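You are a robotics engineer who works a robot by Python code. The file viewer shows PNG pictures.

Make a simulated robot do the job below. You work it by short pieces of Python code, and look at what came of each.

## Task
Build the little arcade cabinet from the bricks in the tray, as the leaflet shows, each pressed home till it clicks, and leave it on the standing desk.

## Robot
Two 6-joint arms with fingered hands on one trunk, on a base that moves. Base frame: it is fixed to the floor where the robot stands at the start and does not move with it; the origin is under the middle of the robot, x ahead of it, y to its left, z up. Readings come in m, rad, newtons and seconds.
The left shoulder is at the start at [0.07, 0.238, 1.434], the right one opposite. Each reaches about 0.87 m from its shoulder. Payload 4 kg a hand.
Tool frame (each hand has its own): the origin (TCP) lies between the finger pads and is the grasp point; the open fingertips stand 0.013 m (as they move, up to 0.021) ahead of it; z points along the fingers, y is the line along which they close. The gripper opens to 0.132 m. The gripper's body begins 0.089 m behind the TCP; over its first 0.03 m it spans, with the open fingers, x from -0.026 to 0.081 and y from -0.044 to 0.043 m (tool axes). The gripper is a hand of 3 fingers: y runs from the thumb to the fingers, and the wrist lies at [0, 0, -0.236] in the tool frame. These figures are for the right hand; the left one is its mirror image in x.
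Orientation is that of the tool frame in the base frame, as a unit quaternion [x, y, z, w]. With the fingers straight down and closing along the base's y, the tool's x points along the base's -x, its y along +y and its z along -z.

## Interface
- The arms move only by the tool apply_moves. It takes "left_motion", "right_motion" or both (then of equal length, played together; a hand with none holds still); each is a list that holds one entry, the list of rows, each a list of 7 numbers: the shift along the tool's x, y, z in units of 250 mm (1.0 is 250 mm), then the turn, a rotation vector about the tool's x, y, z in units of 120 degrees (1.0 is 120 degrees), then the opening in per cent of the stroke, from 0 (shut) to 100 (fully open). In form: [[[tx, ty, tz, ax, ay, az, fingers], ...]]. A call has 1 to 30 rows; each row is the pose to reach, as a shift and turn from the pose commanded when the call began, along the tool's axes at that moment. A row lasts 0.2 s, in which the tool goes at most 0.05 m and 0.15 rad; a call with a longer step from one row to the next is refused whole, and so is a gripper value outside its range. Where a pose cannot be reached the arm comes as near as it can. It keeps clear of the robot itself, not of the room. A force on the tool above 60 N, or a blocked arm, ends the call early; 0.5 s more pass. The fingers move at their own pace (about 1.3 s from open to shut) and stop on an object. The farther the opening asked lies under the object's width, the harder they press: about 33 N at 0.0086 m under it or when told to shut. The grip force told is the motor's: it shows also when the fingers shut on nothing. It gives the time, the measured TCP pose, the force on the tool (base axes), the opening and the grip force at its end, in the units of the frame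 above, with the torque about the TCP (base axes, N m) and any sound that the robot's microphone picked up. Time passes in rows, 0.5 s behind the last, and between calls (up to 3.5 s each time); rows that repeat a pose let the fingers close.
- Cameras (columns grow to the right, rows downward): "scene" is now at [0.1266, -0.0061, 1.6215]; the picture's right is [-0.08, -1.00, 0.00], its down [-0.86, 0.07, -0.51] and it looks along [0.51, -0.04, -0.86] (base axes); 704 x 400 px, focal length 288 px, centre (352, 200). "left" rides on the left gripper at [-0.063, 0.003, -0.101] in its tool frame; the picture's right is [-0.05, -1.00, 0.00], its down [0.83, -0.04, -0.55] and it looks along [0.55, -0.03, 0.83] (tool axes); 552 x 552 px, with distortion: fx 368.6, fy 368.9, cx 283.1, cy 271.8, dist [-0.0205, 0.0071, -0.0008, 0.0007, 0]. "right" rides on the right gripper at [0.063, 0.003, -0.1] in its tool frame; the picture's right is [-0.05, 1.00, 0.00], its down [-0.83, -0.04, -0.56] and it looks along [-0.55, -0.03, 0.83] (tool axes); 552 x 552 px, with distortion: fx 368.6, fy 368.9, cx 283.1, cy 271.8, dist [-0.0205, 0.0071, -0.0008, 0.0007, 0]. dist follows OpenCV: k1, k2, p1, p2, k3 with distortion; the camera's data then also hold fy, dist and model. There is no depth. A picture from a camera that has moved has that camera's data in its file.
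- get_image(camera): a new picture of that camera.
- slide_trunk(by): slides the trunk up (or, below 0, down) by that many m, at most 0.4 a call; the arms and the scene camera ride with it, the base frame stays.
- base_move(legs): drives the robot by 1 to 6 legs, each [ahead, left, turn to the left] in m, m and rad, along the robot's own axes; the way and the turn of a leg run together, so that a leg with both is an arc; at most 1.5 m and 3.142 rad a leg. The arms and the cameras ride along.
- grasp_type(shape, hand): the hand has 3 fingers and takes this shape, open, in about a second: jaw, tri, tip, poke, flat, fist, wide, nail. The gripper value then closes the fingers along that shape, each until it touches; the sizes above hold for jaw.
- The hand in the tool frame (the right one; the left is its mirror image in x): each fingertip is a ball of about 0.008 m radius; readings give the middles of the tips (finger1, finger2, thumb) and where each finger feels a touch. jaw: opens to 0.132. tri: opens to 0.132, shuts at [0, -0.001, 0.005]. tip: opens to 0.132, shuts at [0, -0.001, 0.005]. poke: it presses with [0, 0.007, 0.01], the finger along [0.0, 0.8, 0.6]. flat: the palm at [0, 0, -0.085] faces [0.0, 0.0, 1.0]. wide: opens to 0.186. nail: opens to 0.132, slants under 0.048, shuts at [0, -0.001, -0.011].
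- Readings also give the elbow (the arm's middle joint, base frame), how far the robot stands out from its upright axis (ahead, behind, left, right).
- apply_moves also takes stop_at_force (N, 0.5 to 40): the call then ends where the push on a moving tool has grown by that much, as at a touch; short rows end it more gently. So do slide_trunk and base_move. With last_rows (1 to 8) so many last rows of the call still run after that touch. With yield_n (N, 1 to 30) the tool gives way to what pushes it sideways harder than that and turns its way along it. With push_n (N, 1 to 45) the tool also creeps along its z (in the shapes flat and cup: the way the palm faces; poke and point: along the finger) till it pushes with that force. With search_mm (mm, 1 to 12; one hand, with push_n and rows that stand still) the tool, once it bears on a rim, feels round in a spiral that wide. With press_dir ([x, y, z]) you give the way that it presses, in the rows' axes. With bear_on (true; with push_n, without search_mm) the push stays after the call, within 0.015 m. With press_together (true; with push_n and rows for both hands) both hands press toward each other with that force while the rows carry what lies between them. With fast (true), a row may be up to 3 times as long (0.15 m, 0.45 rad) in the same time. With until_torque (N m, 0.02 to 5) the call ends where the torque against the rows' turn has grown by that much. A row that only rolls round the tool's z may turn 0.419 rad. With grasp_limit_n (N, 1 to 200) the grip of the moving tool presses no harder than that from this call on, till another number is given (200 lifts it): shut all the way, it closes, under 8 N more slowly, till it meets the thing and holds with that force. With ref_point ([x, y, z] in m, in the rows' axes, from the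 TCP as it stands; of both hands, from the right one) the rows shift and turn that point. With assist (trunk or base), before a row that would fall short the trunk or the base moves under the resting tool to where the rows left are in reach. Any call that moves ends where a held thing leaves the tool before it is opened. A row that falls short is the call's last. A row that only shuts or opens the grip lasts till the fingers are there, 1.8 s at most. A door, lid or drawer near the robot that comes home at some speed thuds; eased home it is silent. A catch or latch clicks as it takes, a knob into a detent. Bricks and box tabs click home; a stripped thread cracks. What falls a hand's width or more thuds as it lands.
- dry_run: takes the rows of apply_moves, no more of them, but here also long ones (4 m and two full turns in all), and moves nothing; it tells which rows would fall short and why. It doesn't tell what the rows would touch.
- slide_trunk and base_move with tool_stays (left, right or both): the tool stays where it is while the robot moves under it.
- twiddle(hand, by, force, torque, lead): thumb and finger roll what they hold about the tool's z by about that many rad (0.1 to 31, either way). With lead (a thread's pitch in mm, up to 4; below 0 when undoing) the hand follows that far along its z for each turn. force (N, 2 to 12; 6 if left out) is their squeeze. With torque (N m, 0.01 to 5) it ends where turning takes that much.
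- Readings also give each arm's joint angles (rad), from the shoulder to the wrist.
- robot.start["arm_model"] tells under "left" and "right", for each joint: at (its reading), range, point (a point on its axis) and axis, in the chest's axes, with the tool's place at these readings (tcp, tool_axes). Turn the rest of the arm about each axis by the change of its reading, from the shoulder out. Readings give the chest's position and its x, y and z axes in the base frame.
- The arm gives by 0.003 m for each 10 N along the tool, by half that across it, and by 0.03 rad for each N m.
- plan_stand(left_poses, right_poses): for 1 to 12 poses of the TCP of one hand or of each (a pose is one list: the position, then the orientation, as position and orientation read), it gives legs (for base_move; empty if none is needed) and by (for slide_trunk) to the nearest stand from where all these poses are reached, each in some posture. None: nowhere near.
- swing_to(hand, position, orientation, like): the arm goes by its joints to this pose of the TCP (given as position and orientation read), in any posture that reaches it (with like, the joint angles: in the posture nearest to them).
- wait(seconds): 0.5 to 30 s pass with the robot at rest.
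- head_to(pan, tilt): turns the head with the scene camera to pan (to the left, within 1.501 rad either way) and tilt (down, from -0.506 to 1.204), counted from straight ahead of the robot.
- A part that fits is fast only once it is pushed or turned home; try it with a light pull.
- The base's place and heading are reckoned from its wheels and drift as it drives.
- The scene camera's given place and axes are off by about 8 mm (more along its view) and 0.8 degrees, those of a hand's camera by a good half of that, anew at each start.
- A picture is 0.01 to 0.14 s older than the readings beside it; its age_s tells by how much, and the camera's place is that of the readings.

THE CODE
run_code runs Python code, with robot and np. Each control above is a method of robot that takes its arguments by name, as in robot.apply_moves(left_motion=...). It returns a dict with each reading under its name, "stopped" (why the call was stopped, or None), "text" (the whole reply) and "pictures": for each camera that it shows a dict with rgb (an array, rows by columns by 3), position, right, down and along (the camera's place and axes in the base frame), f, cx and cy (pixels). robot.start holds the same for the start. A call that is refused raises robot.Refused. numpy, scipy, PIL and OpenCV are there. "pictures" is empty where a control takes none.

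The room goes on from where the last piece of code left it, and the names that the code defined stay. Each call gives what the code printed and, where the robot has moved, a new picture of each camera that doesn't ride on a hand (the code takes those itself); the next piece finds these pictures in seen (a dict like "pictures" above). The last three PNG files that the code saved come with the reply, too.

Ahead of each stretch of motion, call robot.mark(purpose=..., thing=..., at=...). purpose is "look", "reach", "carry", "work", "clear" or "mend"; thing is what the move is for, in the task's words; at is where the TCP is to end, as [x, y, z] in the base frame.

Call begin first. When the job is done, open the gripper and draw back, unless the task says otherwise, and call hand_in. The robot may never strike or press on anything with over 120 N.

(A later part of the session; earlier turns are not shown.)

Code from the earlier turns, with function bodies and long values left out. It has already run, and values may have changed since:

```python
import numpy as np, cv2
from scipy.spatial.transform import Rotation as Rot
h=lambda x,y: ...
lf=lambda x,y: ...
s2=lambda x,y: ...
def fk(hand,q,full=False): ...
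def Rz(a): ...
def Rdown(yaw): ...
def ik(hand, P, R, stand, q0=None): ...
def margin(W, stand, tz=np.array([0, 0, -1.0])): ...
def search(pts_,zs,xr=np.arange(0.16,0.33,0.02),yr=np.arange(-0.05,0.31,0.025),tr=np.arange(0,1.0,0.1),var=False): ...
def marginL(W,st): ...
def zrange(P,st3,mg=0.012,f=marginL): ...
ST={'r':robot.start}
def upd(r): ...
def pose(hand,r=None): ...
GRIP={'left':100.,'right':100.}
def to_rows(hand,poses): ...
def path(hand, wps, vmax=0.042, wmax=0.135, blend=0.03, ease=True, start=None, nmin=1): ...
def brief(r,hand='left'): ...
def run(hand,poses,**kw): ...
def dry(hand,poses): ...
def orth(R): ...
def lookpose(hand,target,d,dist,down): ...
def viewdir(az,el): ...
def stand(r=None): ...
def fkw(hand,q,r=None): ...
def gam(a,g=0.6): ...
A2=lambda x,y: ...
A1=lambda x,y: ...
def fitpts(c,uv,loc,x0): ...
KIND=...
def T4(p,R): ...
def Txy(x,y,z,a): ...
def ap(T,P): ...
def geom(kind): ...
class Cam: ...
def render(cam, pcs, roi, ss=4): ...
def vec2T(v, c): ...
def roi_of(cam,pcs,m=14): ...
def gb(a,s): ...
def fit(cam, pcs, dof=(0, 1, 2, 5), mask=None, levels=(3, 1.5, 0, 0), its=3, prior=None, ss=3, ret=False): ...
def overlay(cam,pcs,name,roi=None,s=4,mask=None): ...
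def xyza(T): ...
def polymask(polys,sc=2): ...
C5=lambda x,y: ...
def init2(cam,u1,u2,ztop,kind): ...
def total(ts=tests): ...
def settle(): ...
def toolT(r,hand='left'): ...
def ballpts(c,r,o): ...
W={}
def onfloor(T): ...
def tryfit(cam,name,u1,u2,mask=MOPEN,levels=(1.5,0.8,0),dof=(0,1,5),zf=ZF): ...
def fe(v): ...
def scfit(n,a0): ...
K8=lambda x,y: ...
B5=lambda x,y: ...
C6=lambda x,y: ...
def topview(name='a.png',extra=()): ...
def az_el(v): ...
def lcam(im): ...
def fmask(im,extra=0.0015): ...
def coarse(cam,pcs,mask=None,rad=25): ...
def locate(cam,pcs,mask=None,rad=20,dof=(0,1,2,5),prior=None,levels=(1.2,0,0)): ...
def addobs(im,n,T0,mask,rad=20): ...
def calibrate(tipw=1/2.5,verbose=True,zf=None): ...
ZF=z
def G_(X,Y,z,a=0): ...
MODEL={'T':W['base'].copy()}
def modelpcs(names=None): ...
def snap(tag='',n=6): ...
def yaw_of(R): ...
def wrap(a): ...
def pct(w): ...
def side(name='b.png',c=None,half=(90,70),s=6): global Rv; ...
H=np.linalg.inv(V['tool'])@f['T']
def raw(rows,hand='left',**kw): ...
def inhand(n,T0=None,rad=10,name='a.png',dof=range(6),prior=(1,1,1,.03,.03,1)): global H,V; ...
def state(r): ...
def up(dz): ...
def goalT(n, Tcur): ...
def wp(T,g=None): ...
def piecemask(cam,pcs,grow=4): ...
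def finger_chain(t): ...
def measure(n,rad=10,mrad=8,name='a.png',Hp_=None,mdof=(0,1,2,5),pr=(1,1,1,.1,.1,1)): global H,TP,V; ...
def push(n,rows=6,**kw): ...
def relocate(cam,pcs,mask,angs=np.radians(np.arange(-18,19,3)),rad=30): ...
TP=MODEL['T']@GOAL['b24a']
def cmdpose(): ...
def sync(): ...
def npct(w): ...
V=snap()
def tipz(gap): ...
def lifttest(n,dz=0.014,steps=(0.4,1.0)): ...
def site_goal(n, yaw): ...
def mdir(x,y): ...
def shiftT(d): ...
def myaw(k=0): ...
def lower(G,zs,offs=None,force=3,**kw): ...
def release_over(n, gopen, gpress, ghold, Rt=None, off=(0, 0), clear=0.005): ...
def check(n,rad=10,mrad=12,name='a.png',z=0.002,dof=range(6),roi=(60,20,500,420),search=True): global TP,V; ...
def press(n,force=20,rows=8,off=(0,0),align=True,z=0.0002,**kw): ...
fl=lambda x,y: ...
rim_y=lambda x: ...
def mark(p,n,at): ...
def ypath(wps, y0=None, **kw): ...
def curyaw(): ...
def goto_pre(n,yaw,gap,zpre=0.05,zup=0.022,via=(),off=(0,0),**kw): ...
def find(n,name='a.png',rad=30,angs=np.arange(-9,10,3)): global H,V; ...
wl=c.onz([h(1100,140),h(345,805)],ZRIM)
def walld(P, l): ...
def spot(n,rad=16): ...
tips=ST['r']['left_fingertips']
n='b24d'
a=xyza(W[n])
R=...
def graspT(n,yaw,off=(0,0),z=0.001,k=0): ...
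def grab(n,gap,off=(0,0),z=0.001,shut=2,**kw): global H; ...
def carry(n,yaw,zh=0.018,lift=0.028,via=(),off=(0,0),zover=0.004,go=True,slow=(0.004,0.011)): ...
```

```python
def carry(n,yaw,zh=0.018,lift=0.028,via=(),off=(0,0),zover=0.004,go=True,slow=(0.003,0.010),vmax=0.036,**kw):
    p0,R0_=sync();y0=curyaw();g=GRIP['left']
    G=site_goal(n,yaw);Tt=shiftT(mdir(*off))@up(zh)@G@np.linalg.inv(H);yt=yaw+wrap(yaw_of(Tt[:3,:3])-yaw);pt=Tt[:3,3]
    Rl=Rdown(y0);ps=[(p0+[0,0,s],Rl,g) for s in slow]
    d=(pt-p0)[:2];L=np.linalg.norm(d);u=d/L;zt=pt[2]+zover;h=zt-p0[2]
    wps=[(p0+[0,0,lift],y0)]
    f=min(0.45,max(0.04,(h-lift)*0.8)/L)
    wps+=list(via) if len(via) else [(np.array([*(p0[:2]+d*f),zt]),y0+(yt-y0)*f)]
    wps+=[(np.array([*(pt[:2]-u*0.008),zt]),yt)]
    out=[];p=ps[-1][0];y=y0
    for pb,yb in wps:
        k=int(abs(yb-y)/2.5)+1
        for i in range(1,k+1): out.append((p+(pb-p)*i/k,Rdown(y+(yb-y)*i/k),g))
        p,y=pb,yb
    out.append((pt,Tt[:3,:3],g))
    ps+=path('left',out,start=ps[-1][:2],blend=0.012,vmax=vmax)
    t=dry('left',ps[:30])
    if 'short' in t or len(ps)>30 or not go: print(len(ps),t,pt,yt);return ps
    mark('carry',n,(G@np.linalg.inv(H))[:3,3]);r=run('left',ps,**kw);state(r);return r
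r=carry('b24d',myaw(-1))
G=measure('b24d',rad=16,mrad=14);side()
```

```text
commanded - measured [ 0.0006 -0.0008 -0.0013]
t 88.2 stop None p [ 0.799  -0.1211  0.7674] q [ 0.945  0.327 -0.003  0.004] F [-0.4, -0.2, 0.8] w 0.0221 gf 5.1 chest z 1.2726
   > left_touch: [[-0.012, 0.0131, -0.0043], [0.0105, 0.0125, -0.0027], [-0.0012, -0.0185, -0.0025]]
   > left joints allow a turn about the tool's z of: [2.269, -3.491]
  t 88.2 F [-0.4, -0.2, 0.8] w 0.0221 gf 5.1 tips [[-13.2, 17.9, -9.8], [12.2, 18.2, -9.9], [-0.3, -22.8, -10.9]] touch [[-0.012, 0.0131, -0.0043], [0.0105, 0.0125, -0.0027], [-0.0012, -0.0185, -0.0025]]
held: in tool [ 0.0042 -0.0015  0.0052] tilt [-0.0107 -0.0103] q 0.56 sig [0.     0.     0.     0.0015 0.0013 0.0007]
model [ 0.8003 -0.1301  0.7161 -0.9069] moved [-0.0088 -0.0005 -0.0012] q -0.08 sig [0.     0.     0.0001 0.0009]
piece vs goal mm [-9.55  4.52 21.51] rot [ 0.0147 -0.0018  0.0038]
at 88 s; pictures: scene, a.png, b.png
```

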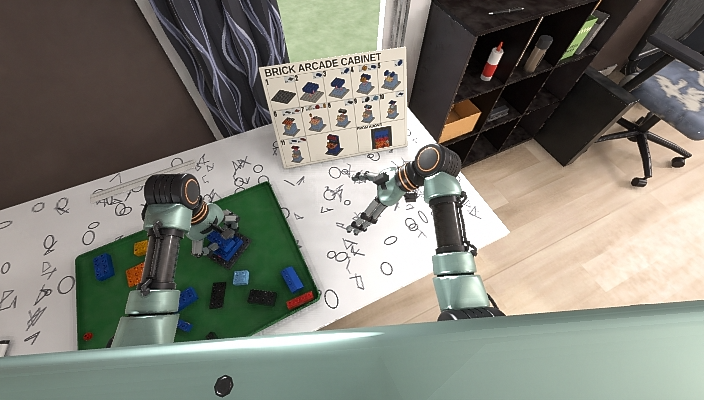

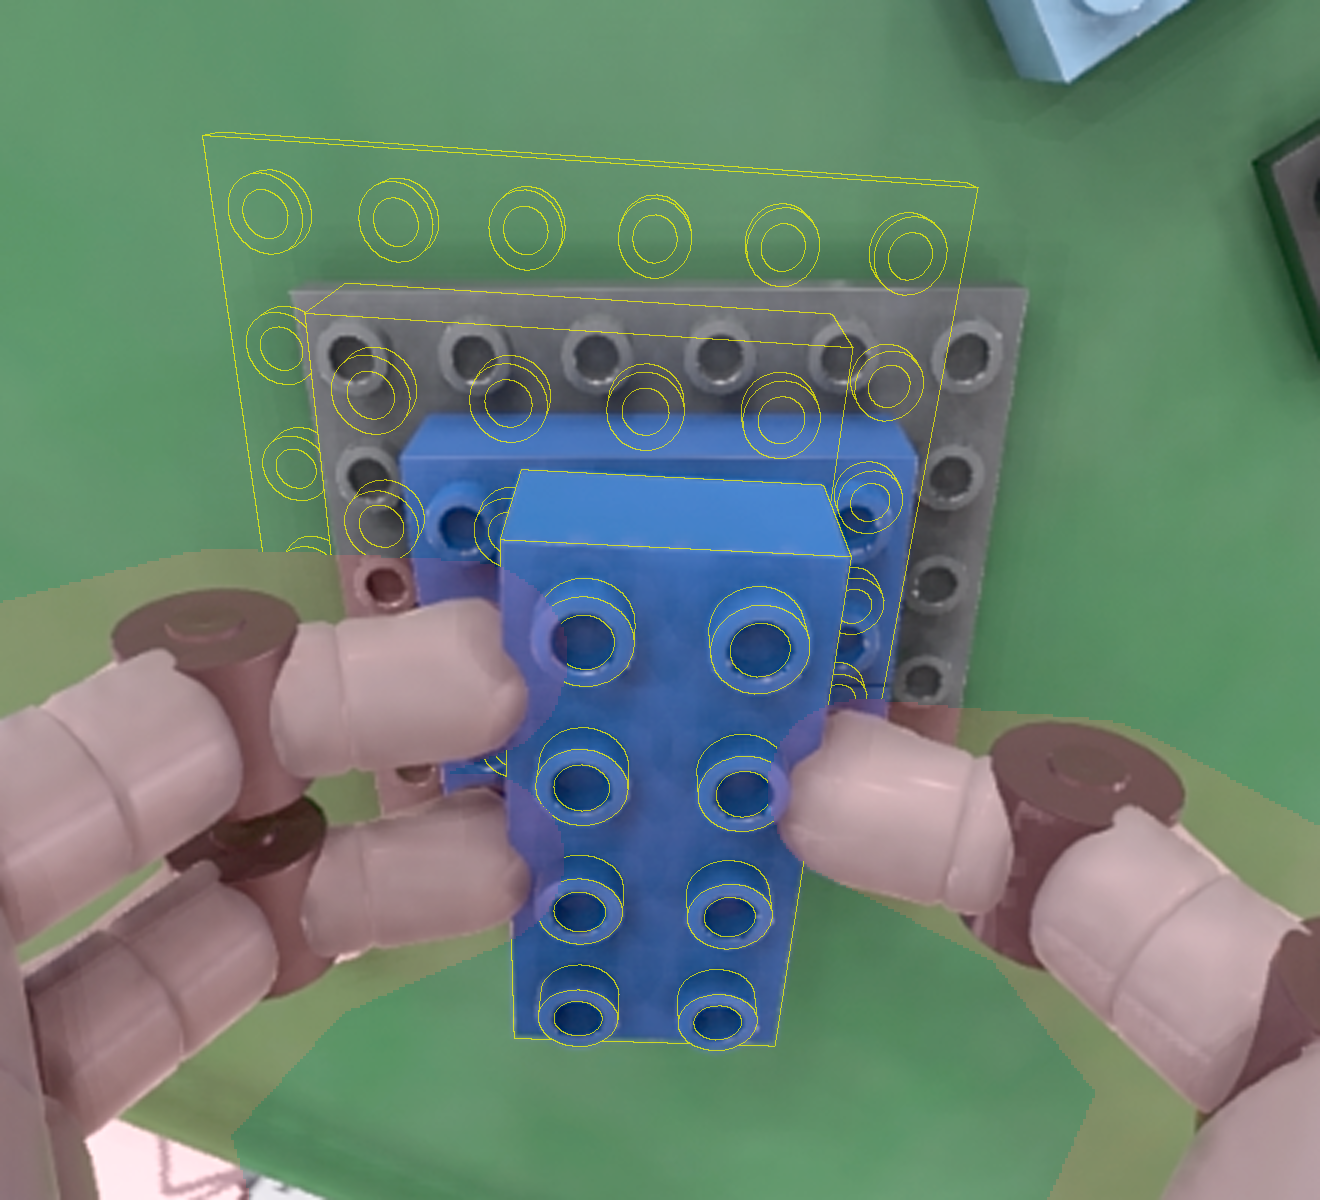

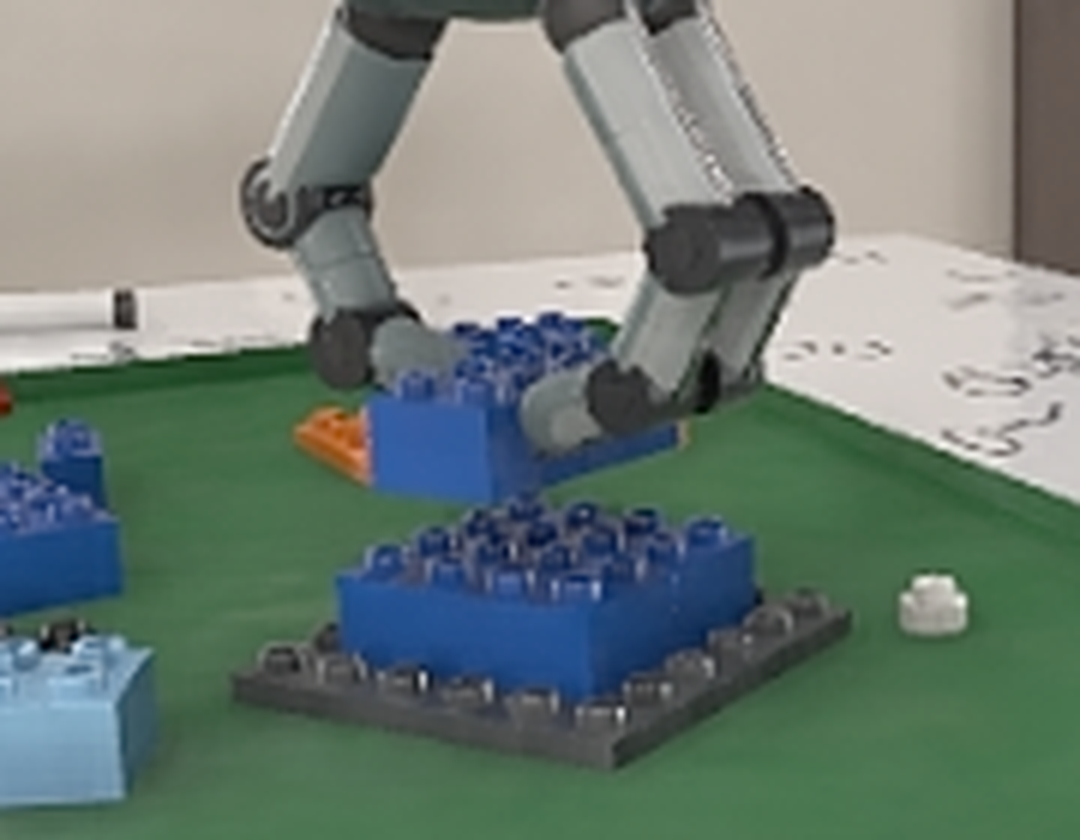

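```python
def measure(n,rad=12,mrad=50,name='a.png',Hp_=None,mdof=(0,1,2,5),pr=(1,1,1,.1,.1,1),new=True,angs=np.arange(-9,10,1.5),roi=(60,20,500,420)):
    global V,H,TP
    if new: V=snap(n+' hover')
    c=lcam(V);mk=fmask(V);k=KIND[n]
    dof=range(6) if k not in('rb','rp') else (0,1,2,3,4)
    f=locate(c,[(k,V['tool']@(H if Hp_ is None else Hp_))],mk,rad,dof=dof,prior=pr,levels=(2,1,0,0));TP=f['T'];H=np.linalg.inv(V['tool'])@TP
    print('held: in tool',H[:3,3],'tilt',H[:2,2],'q',round(float(f['q']),2))
    m2=mk&piecemask(c,[(k,TP)]);M0=MODEL['T'].copy()
    if mrad: MODEL['T']=relocate(c,modelpcs(),m2,np.radians(angs),mrad)@MODEL['T']
    g=locate(c,modelpcs(),m2,0,dof=mdof,prior=[.003,.003,.0015,1,1,.03],levels=(2,1.2,0,0));MODEL['T']=g['D']@MODEL['T']
    print('model',xyza(MODEL['T']),'moved',xyza(MODEL['T'])-xyza(M0),'q',round(float(g['q']),2),'sig',g['sig'])
    G=goalT(n,TP);E=np.linalg.inv(MODEL['T'])@TP;Gm=np.linalg.inv(MODEL['T'])@G
    print('piece vs goal (model axes) mm',np.round((E[:3,3]-Gm[:3,3])*1000,2),'rot',Rot.from_matrix(E[:3,:3]@Gm[:3,:3].T).as_rotvec())
    if name: overlay(c,modelpcs()+[(k,TP)],name,roi=roi,s=3,mask=mk)
    return G
MODEL['T']=Txy(0.809,-0.1295,0.7173,-0.906)
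G=measure('b24d',new=False,mrad=60)
```

```text
held: in tool [ 0.0042 -0.0015  0.0052] tilt [-0.0108 -0.0103] q 0.56
model [ 0.804  -0.112   0.7174 -0.8413] moved [-0.005   0.0175  0.0001  0.0647] q 0.44 sig [0.     0.     0.0001 0.0005]
piece vs goal (model axes) mm [16.16 -4.52 20.16] rot [-0.0022 -0.0147 -0.0617]
at 88 s; pictures: a.png
```

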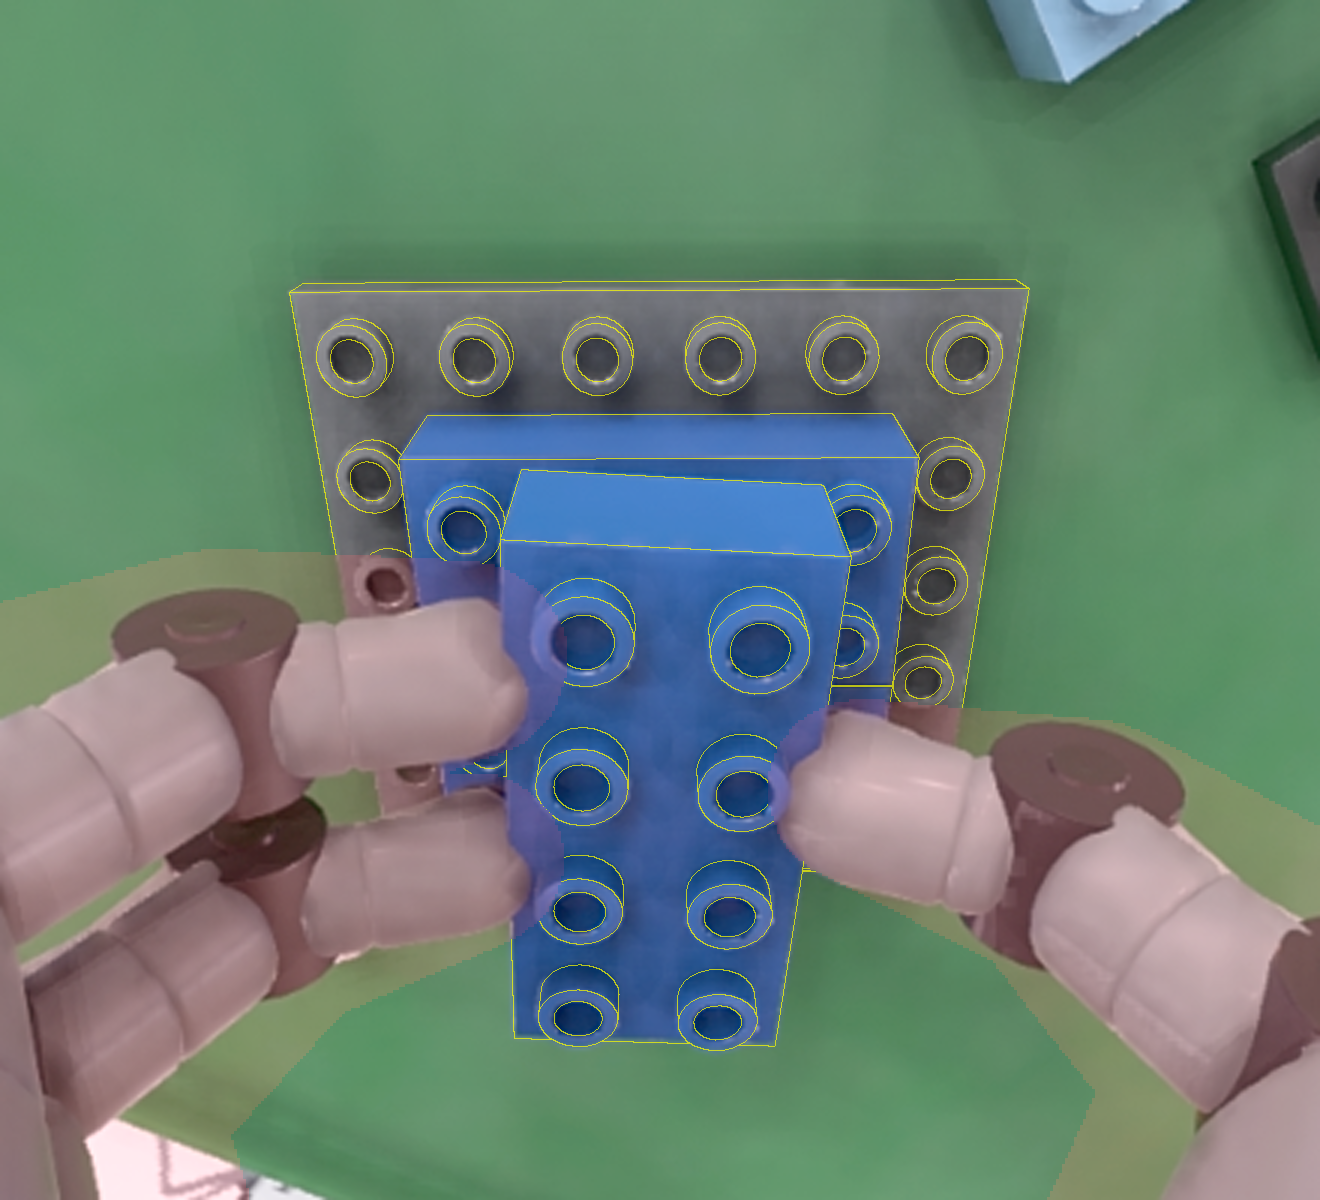

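```python
def approach(G,z=0.007,off=(0,0),vmax=0.012):
    Tt=shiftT(mdir(*off))@up(z)@G@np.linalg.inv(H);p0,R0_=pose('left')
    mid=np.array([*(p0[:2]+(Tt[:2,3]-p0[:2])*0.85),p0[2]+(Tt[2,3]-p0[2])*0.4])
    ps=path('left',[(mid,Tt[:3,:3],GRIP['left']),wp(Tt)],vmax=vmax,wmax=0.06,blend=0.005)
    r=run('left',ps);state(r);return r
approach(G,0.0075)
G=measure('b24d',mrad=12,angs=[-1.5,0,1.5])
```

```text
t 89.4 stop None p [ 0.792  -0.1064  0.7536] q [ 0.935  0.355 -0.004 -0.003] F [-0.2, 0.0, 0.0] w 0.0221 gf 5.2 chest z 1.2726
   > left_touch: [[-0.0126, 0.0131, -0.004], [0.011, 0.0138, -0.0023], [-0.0004, -0.0181, -0.0024]]
   > left joints allow a turn about the tool's z of: [2.443, -3.491]
  t 89.4 F [-0.2, 0.0, 0.0] w 0.0221 gf 5.2 tips [[-13.2, 17.9, -9.8], [12.2, 18.2, -9.9], [-0.3, -22.8, -10.9]] touch [[-0.0126, 0.0131, -0.004], [0.011, 0.0138, -0.0023], [-0.0004, -0.0181, -0.0024]]
held: in tool [ 0.0042 -0.0016  0.0052] tilt [-0.0116 -0.0098] q 0.59
model [ 0.8039 -0.1106  0.7162 -0.8437] moved [-0.      0.0014 -0.0013 -0.0023] q 0.55 sig [0.     0.     0.     0.0004]
piece vs goal (model axes) mm [0.47 0.58 6.59] rot [ 0.0023 -0.0001 -0.0025]
at 89 s; pictures: scene, a.png
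```

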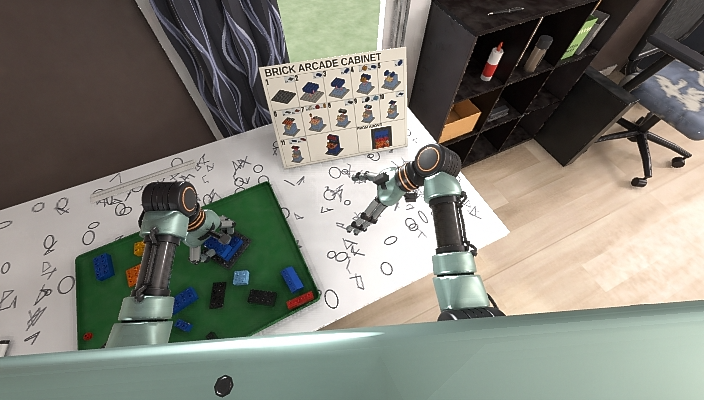

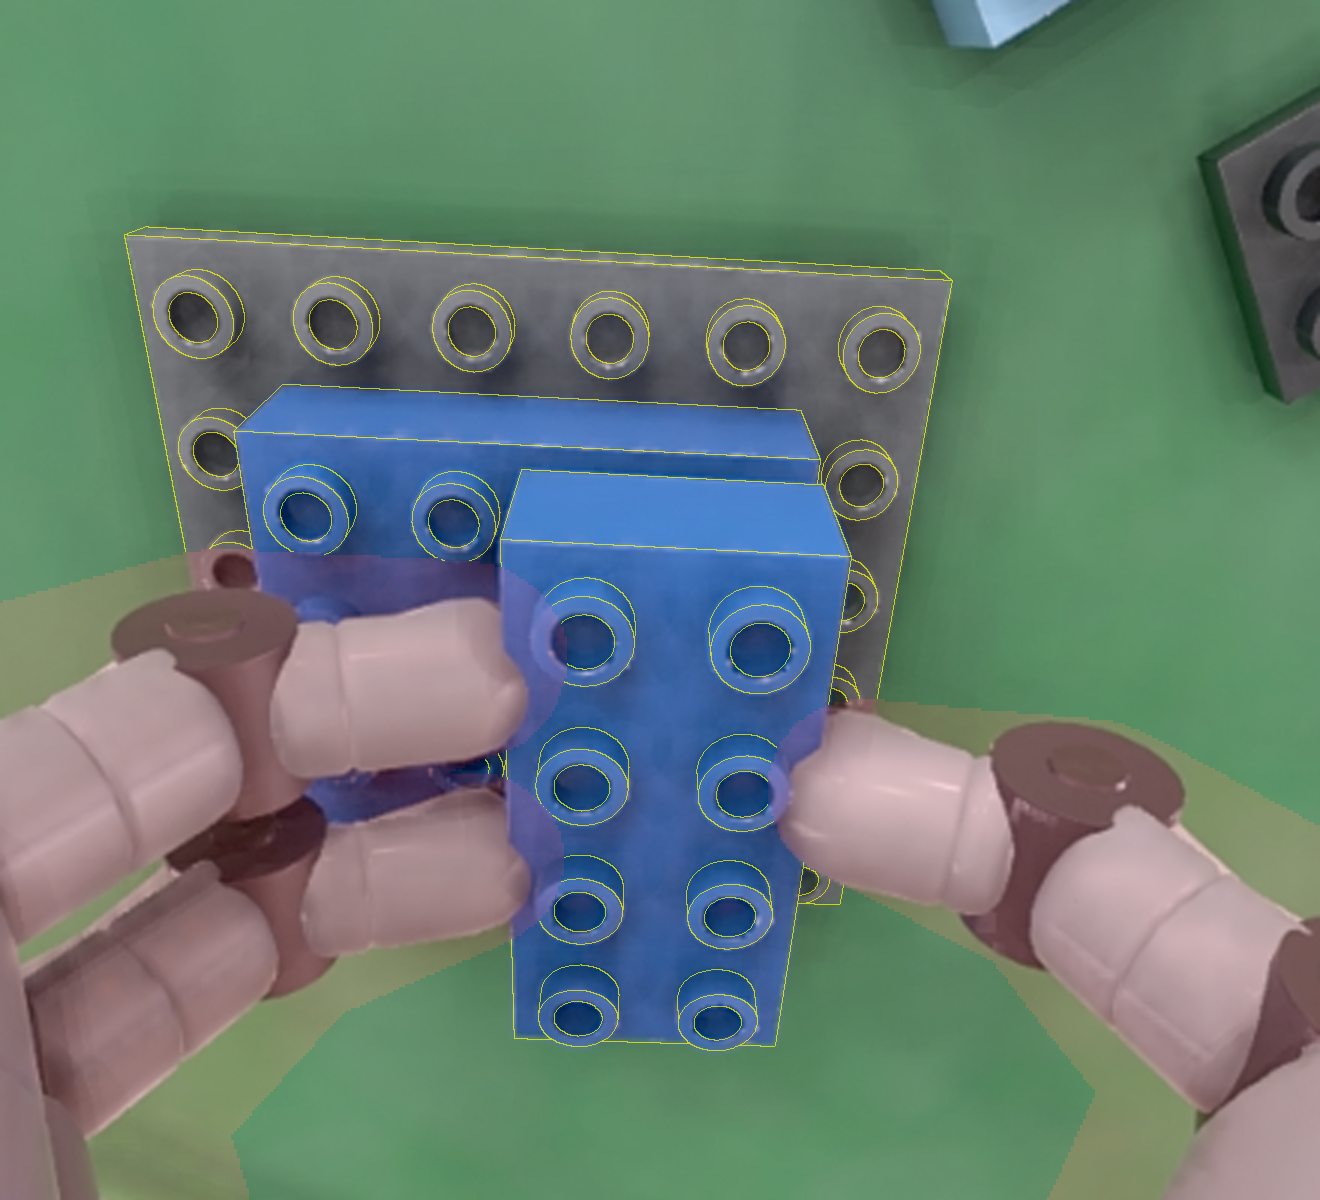

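```python
n='b24d'
r=lower(G,[0.0045,0.003,0.002],offs=[(0,0.0004)]*3)
mark('work',n,G[:3,3]+[0,0,0.023])
TP=up(0.0026)@G
r=release_over(n,0.044,0.009,0.022)
e=check(n,z=0.0026);side()
```

```text
t 90.2 stop None p [ 0.7932 -0.1049  0.7495] q [ 0.934  0.358 -0.005 -0.003] F [-0.2, -1.5, 2.2] w 0.0221 gf 5.2 chest z 1.2727
   > left_touch: [[-0.0123, 0.0127, -0.0045], [0.0104, 0.0128, -0.0038], [-0.0022, -0.0177, -0.003]]
   > left joints allow a turn about the tool's z of: [2.443, -3.491]
  t 90.2 F [-0.2, -1.5, 2.2] w 0.0221 gf 5.2 tips [[-13.2, 17.9, -9.8], [12.2, 18.2, -9.9], [-0.3, -22.8, -10.9]] touch [[-0.0123, 0.0127, -0.0045], [0.0104, 0.0128, -0.0038], [-0.0022, -0.0177, -0.003]]
commanded - measured [-0.0013 -0.0002 -0.0007]
t 92.3 stop None p [ 0.792  -0.0986  0.7693] q [ 0.935  0.354 -0.002  0.   ] F [0.1, 0.1, 0.2] w 0.0136 gf 1.1 chest z 1.2726
   > left joints allow a turn about the tool's z of: [2.443, -3.491]
  t 92.3 F [0.1, 0.1, 0.2] w 0.0136 gf 1.1 tips [[-12.4, 13.0, -10.0], [12.3, 12.8, -10.7], [0.1, -16.6, -12.4]] touch None
model [ 0.8049 -0.1117  0.7165 -0.839 ] q 0.62 | off goal (model axes) mm [-0.1   0.47  3.29] rot [0.0038 0.0046 0.001 ] q 0.43
at 92 s; pictures: scene, a.png, b.png
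```

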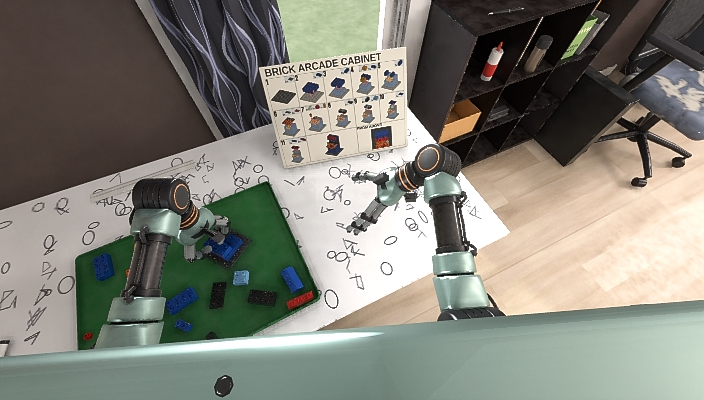

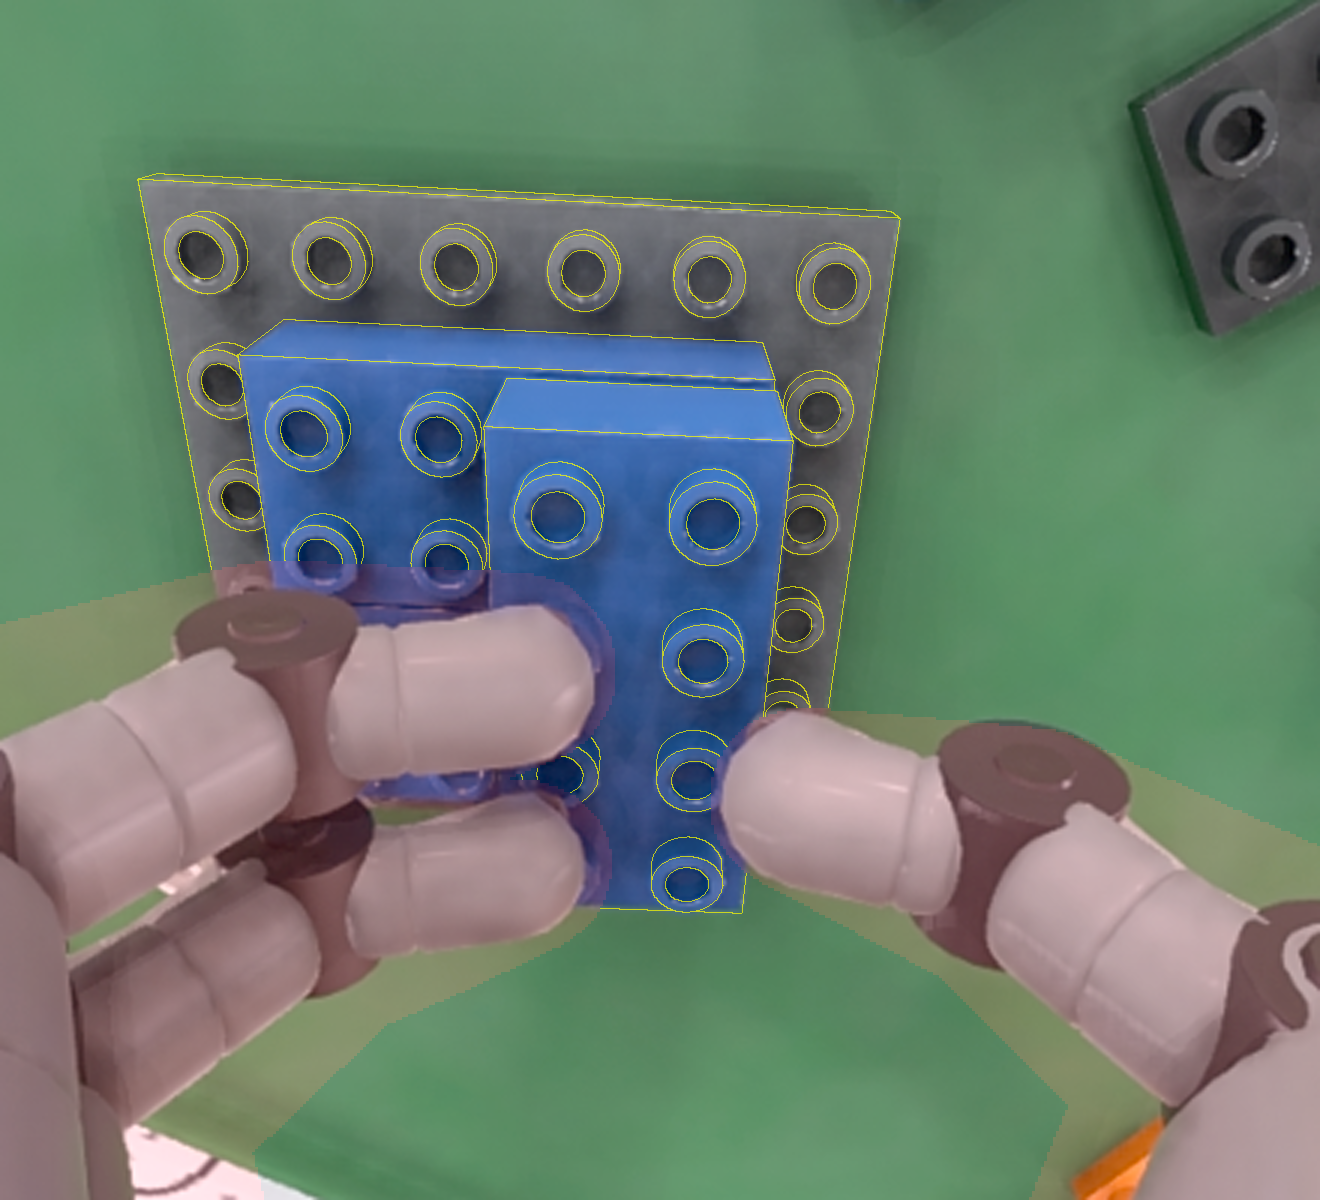

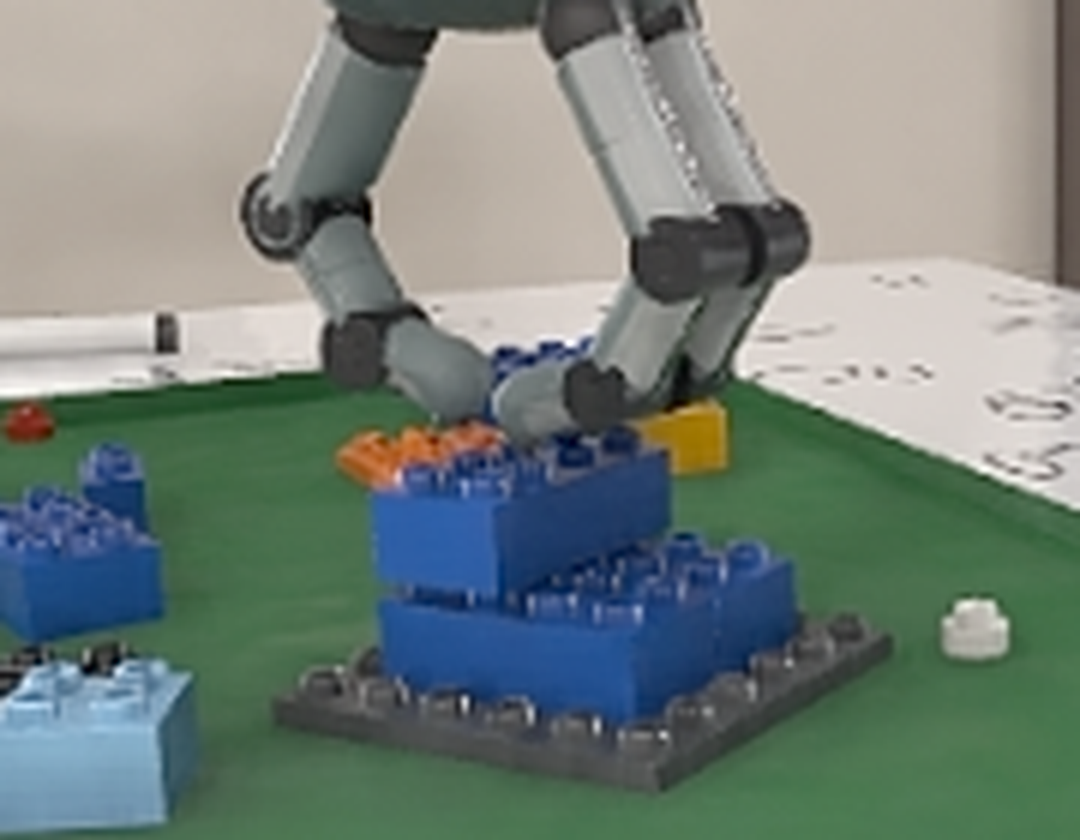

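```python
ok=press(n,22,rows=8);print(ok)
e=check(n,z=0.0 if ok else 0.002);side()
```

```text
t 93.0 stop None p [ 0.7939 -0.1012  0.769 ] q [0.934 0.357 0.001 0.002] F [0.0, -1.1, 0.8] w 0.0094 gf 0.0 chest z 1.2726
   > left joints allow a turn about the tool's z of: [2.443, -3.491]
t 94.8 stop None p [ 0.7959 -0.103   0.7587] q [0.934 0.357 0.005 0.003] F [0.2, -2.0, 20.0] w 0.0115 gf 5.1 chest z 1.2741
   > left_mean force: [-0.19, -1.02, 14.05]
   > left_touch: [[-0.0105, 0.0066, -0.0071], [0.0077, 0.0065, -0.0068], [-0.0015, -0.0119, -0.0072]]
   > right_mean force: [0.02, -0.05, -0.12]
   > left joints allow a turn about the tool's z of: [2.443, -3.491]
   tips [[-0.0113, 0.0108, -0.0138], [0.0121, 0.0094, -0.0141], [-0.0001, -0.0109, -0.0158]]
  t 94.8 F [0.2, -2.0, 20.0] w 0.0115 gf 5.1 tips [[-11.3, 10.8, -13.8], [12.1, 9.4, -14.1], [-0.1, -10.9, -15.8]] touch [[-0.0105, 0.0066, -0.0071], [0.0077, 0.0065, -0.0068], [-0.0015, -0.0119, -0.0072]]
False
model [ 0.8043 -0.1109  0.7167 -0.8377] q 0.6 | off goal (model axes) mm [-0.3   0.55  1.9 ] rot [0.0034 0.0388 0.0025] q 0.29
at 95 s; pictures: scene, a.png, b.png
```

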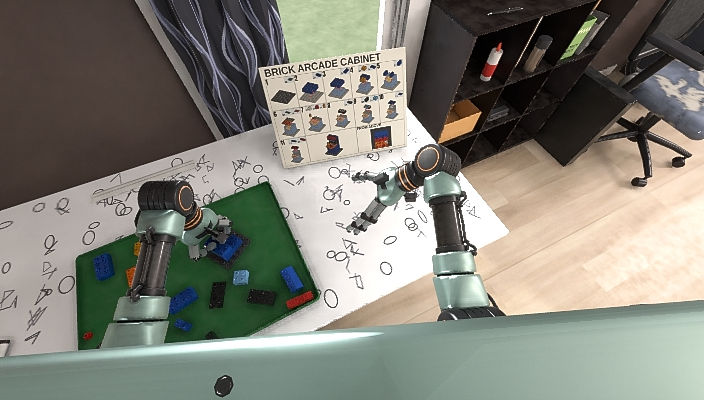

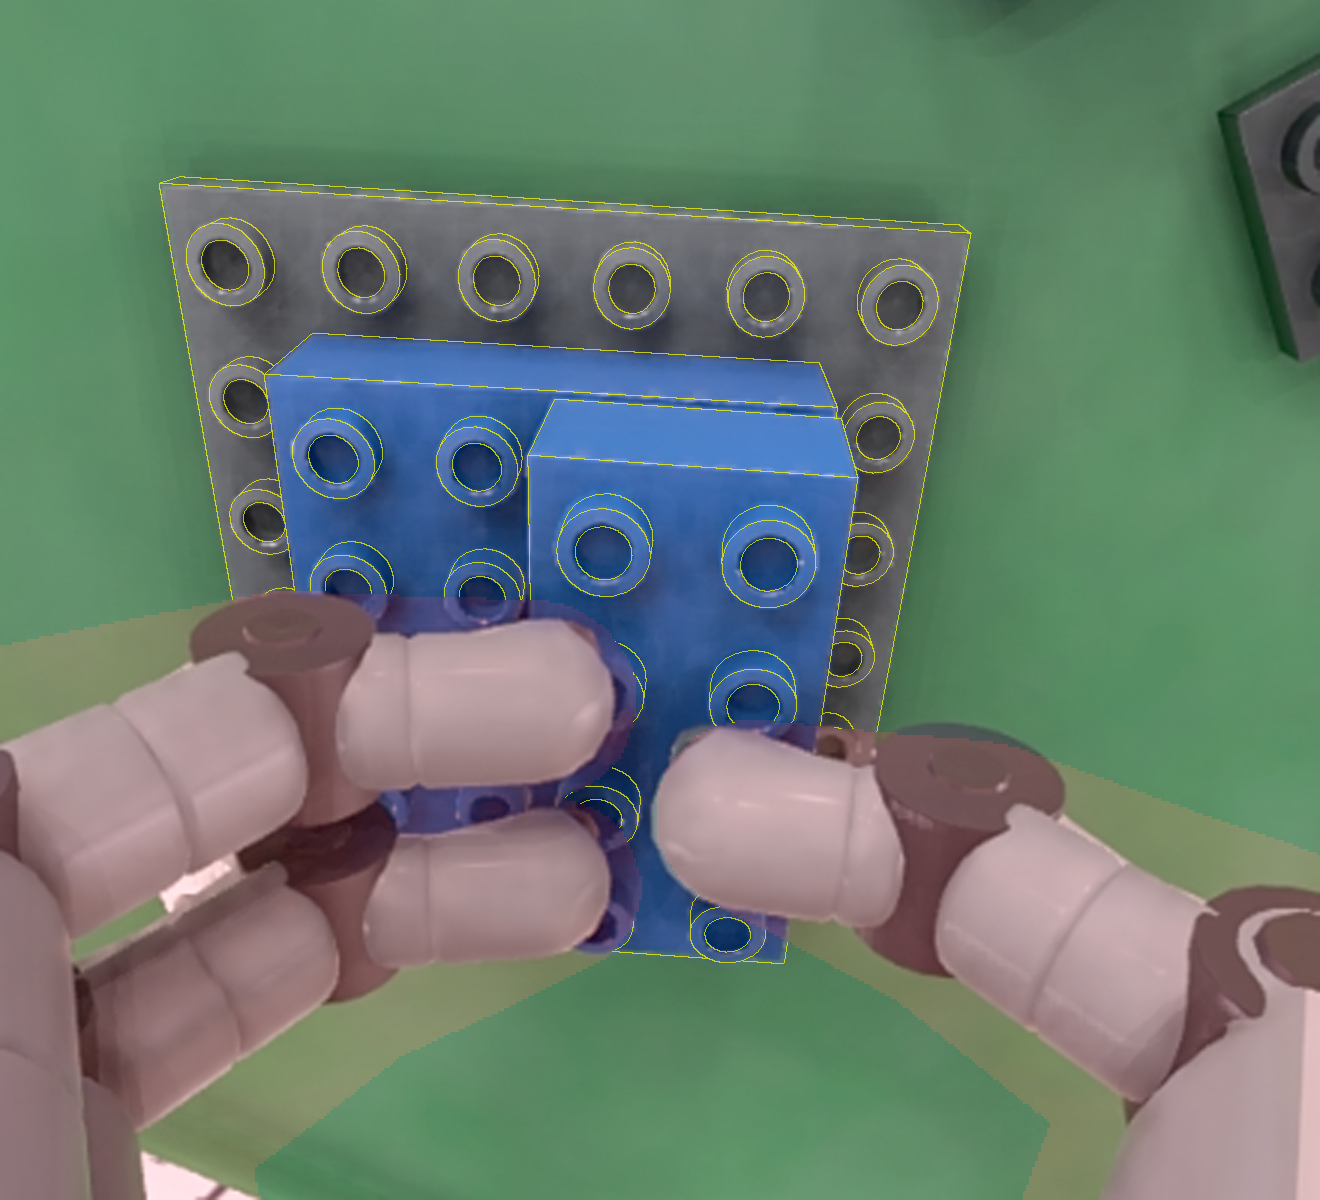

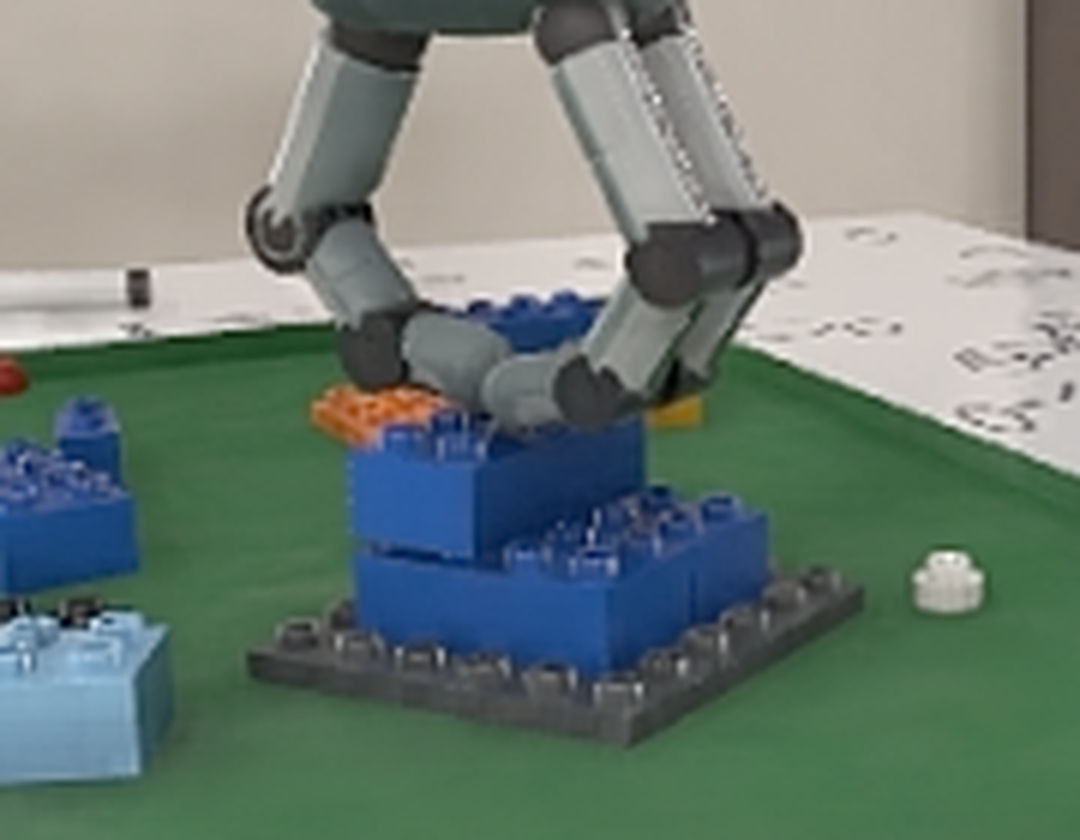

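```python
r=push(32,rows=6);ok='click' in r['text'];print(ok)
e=check(n,z=0.0 if ok else 0.002);side()
```

```text
t 96.2 stop None p [ 0.7963 -0.1038  0.7557] q [0.934 0.357 0.007 0.004] F [-1.1, -0.3, 32.1] w 0.0121 gf 4.9 chest z 1.2744
   > left_mean force: [-0.28, -0.73, 26.83]
   > left_touch: [[-0.0095, 0.0071, -0.0078], [0.0077, 0.007, -0.0074], [-0.0031, -0.0119, -0.0077]]
   > right_mean force: [0.13, 0.13, 0.03]
   > left joints allow a turn about the tool's z of: [2.443, -3.491]
   > heard: click
   tips [[-0.012, 0.0103, -0.0147], [0.0124, 0.0094, -0.015], [0.0003, -0.0102, -0.0168]]
  t 96.2 F [-1.1, -0.3, 32.1] w 0.0121 gf 4.9 tips [[-12.0, 10.3, -14.7], [12.4, 9.4, -15.0], [0.3, -10.2, -16.8]] touch [[-0.0095, 0.0071, -0.0078], [0.0077, 0.007, -0.0074], [-0.0031, -0.0119, -0.0077]]
True
model [ 0.8043 -0.111   0.7159 -0.8414] q 0.59 | off goal (model axes) mm [-0.21  0.13 -0.01] rot [0.0045 0.0082 0.002 ] q 0.26
at 96 s; pictures: scene, a.png, b.png
```

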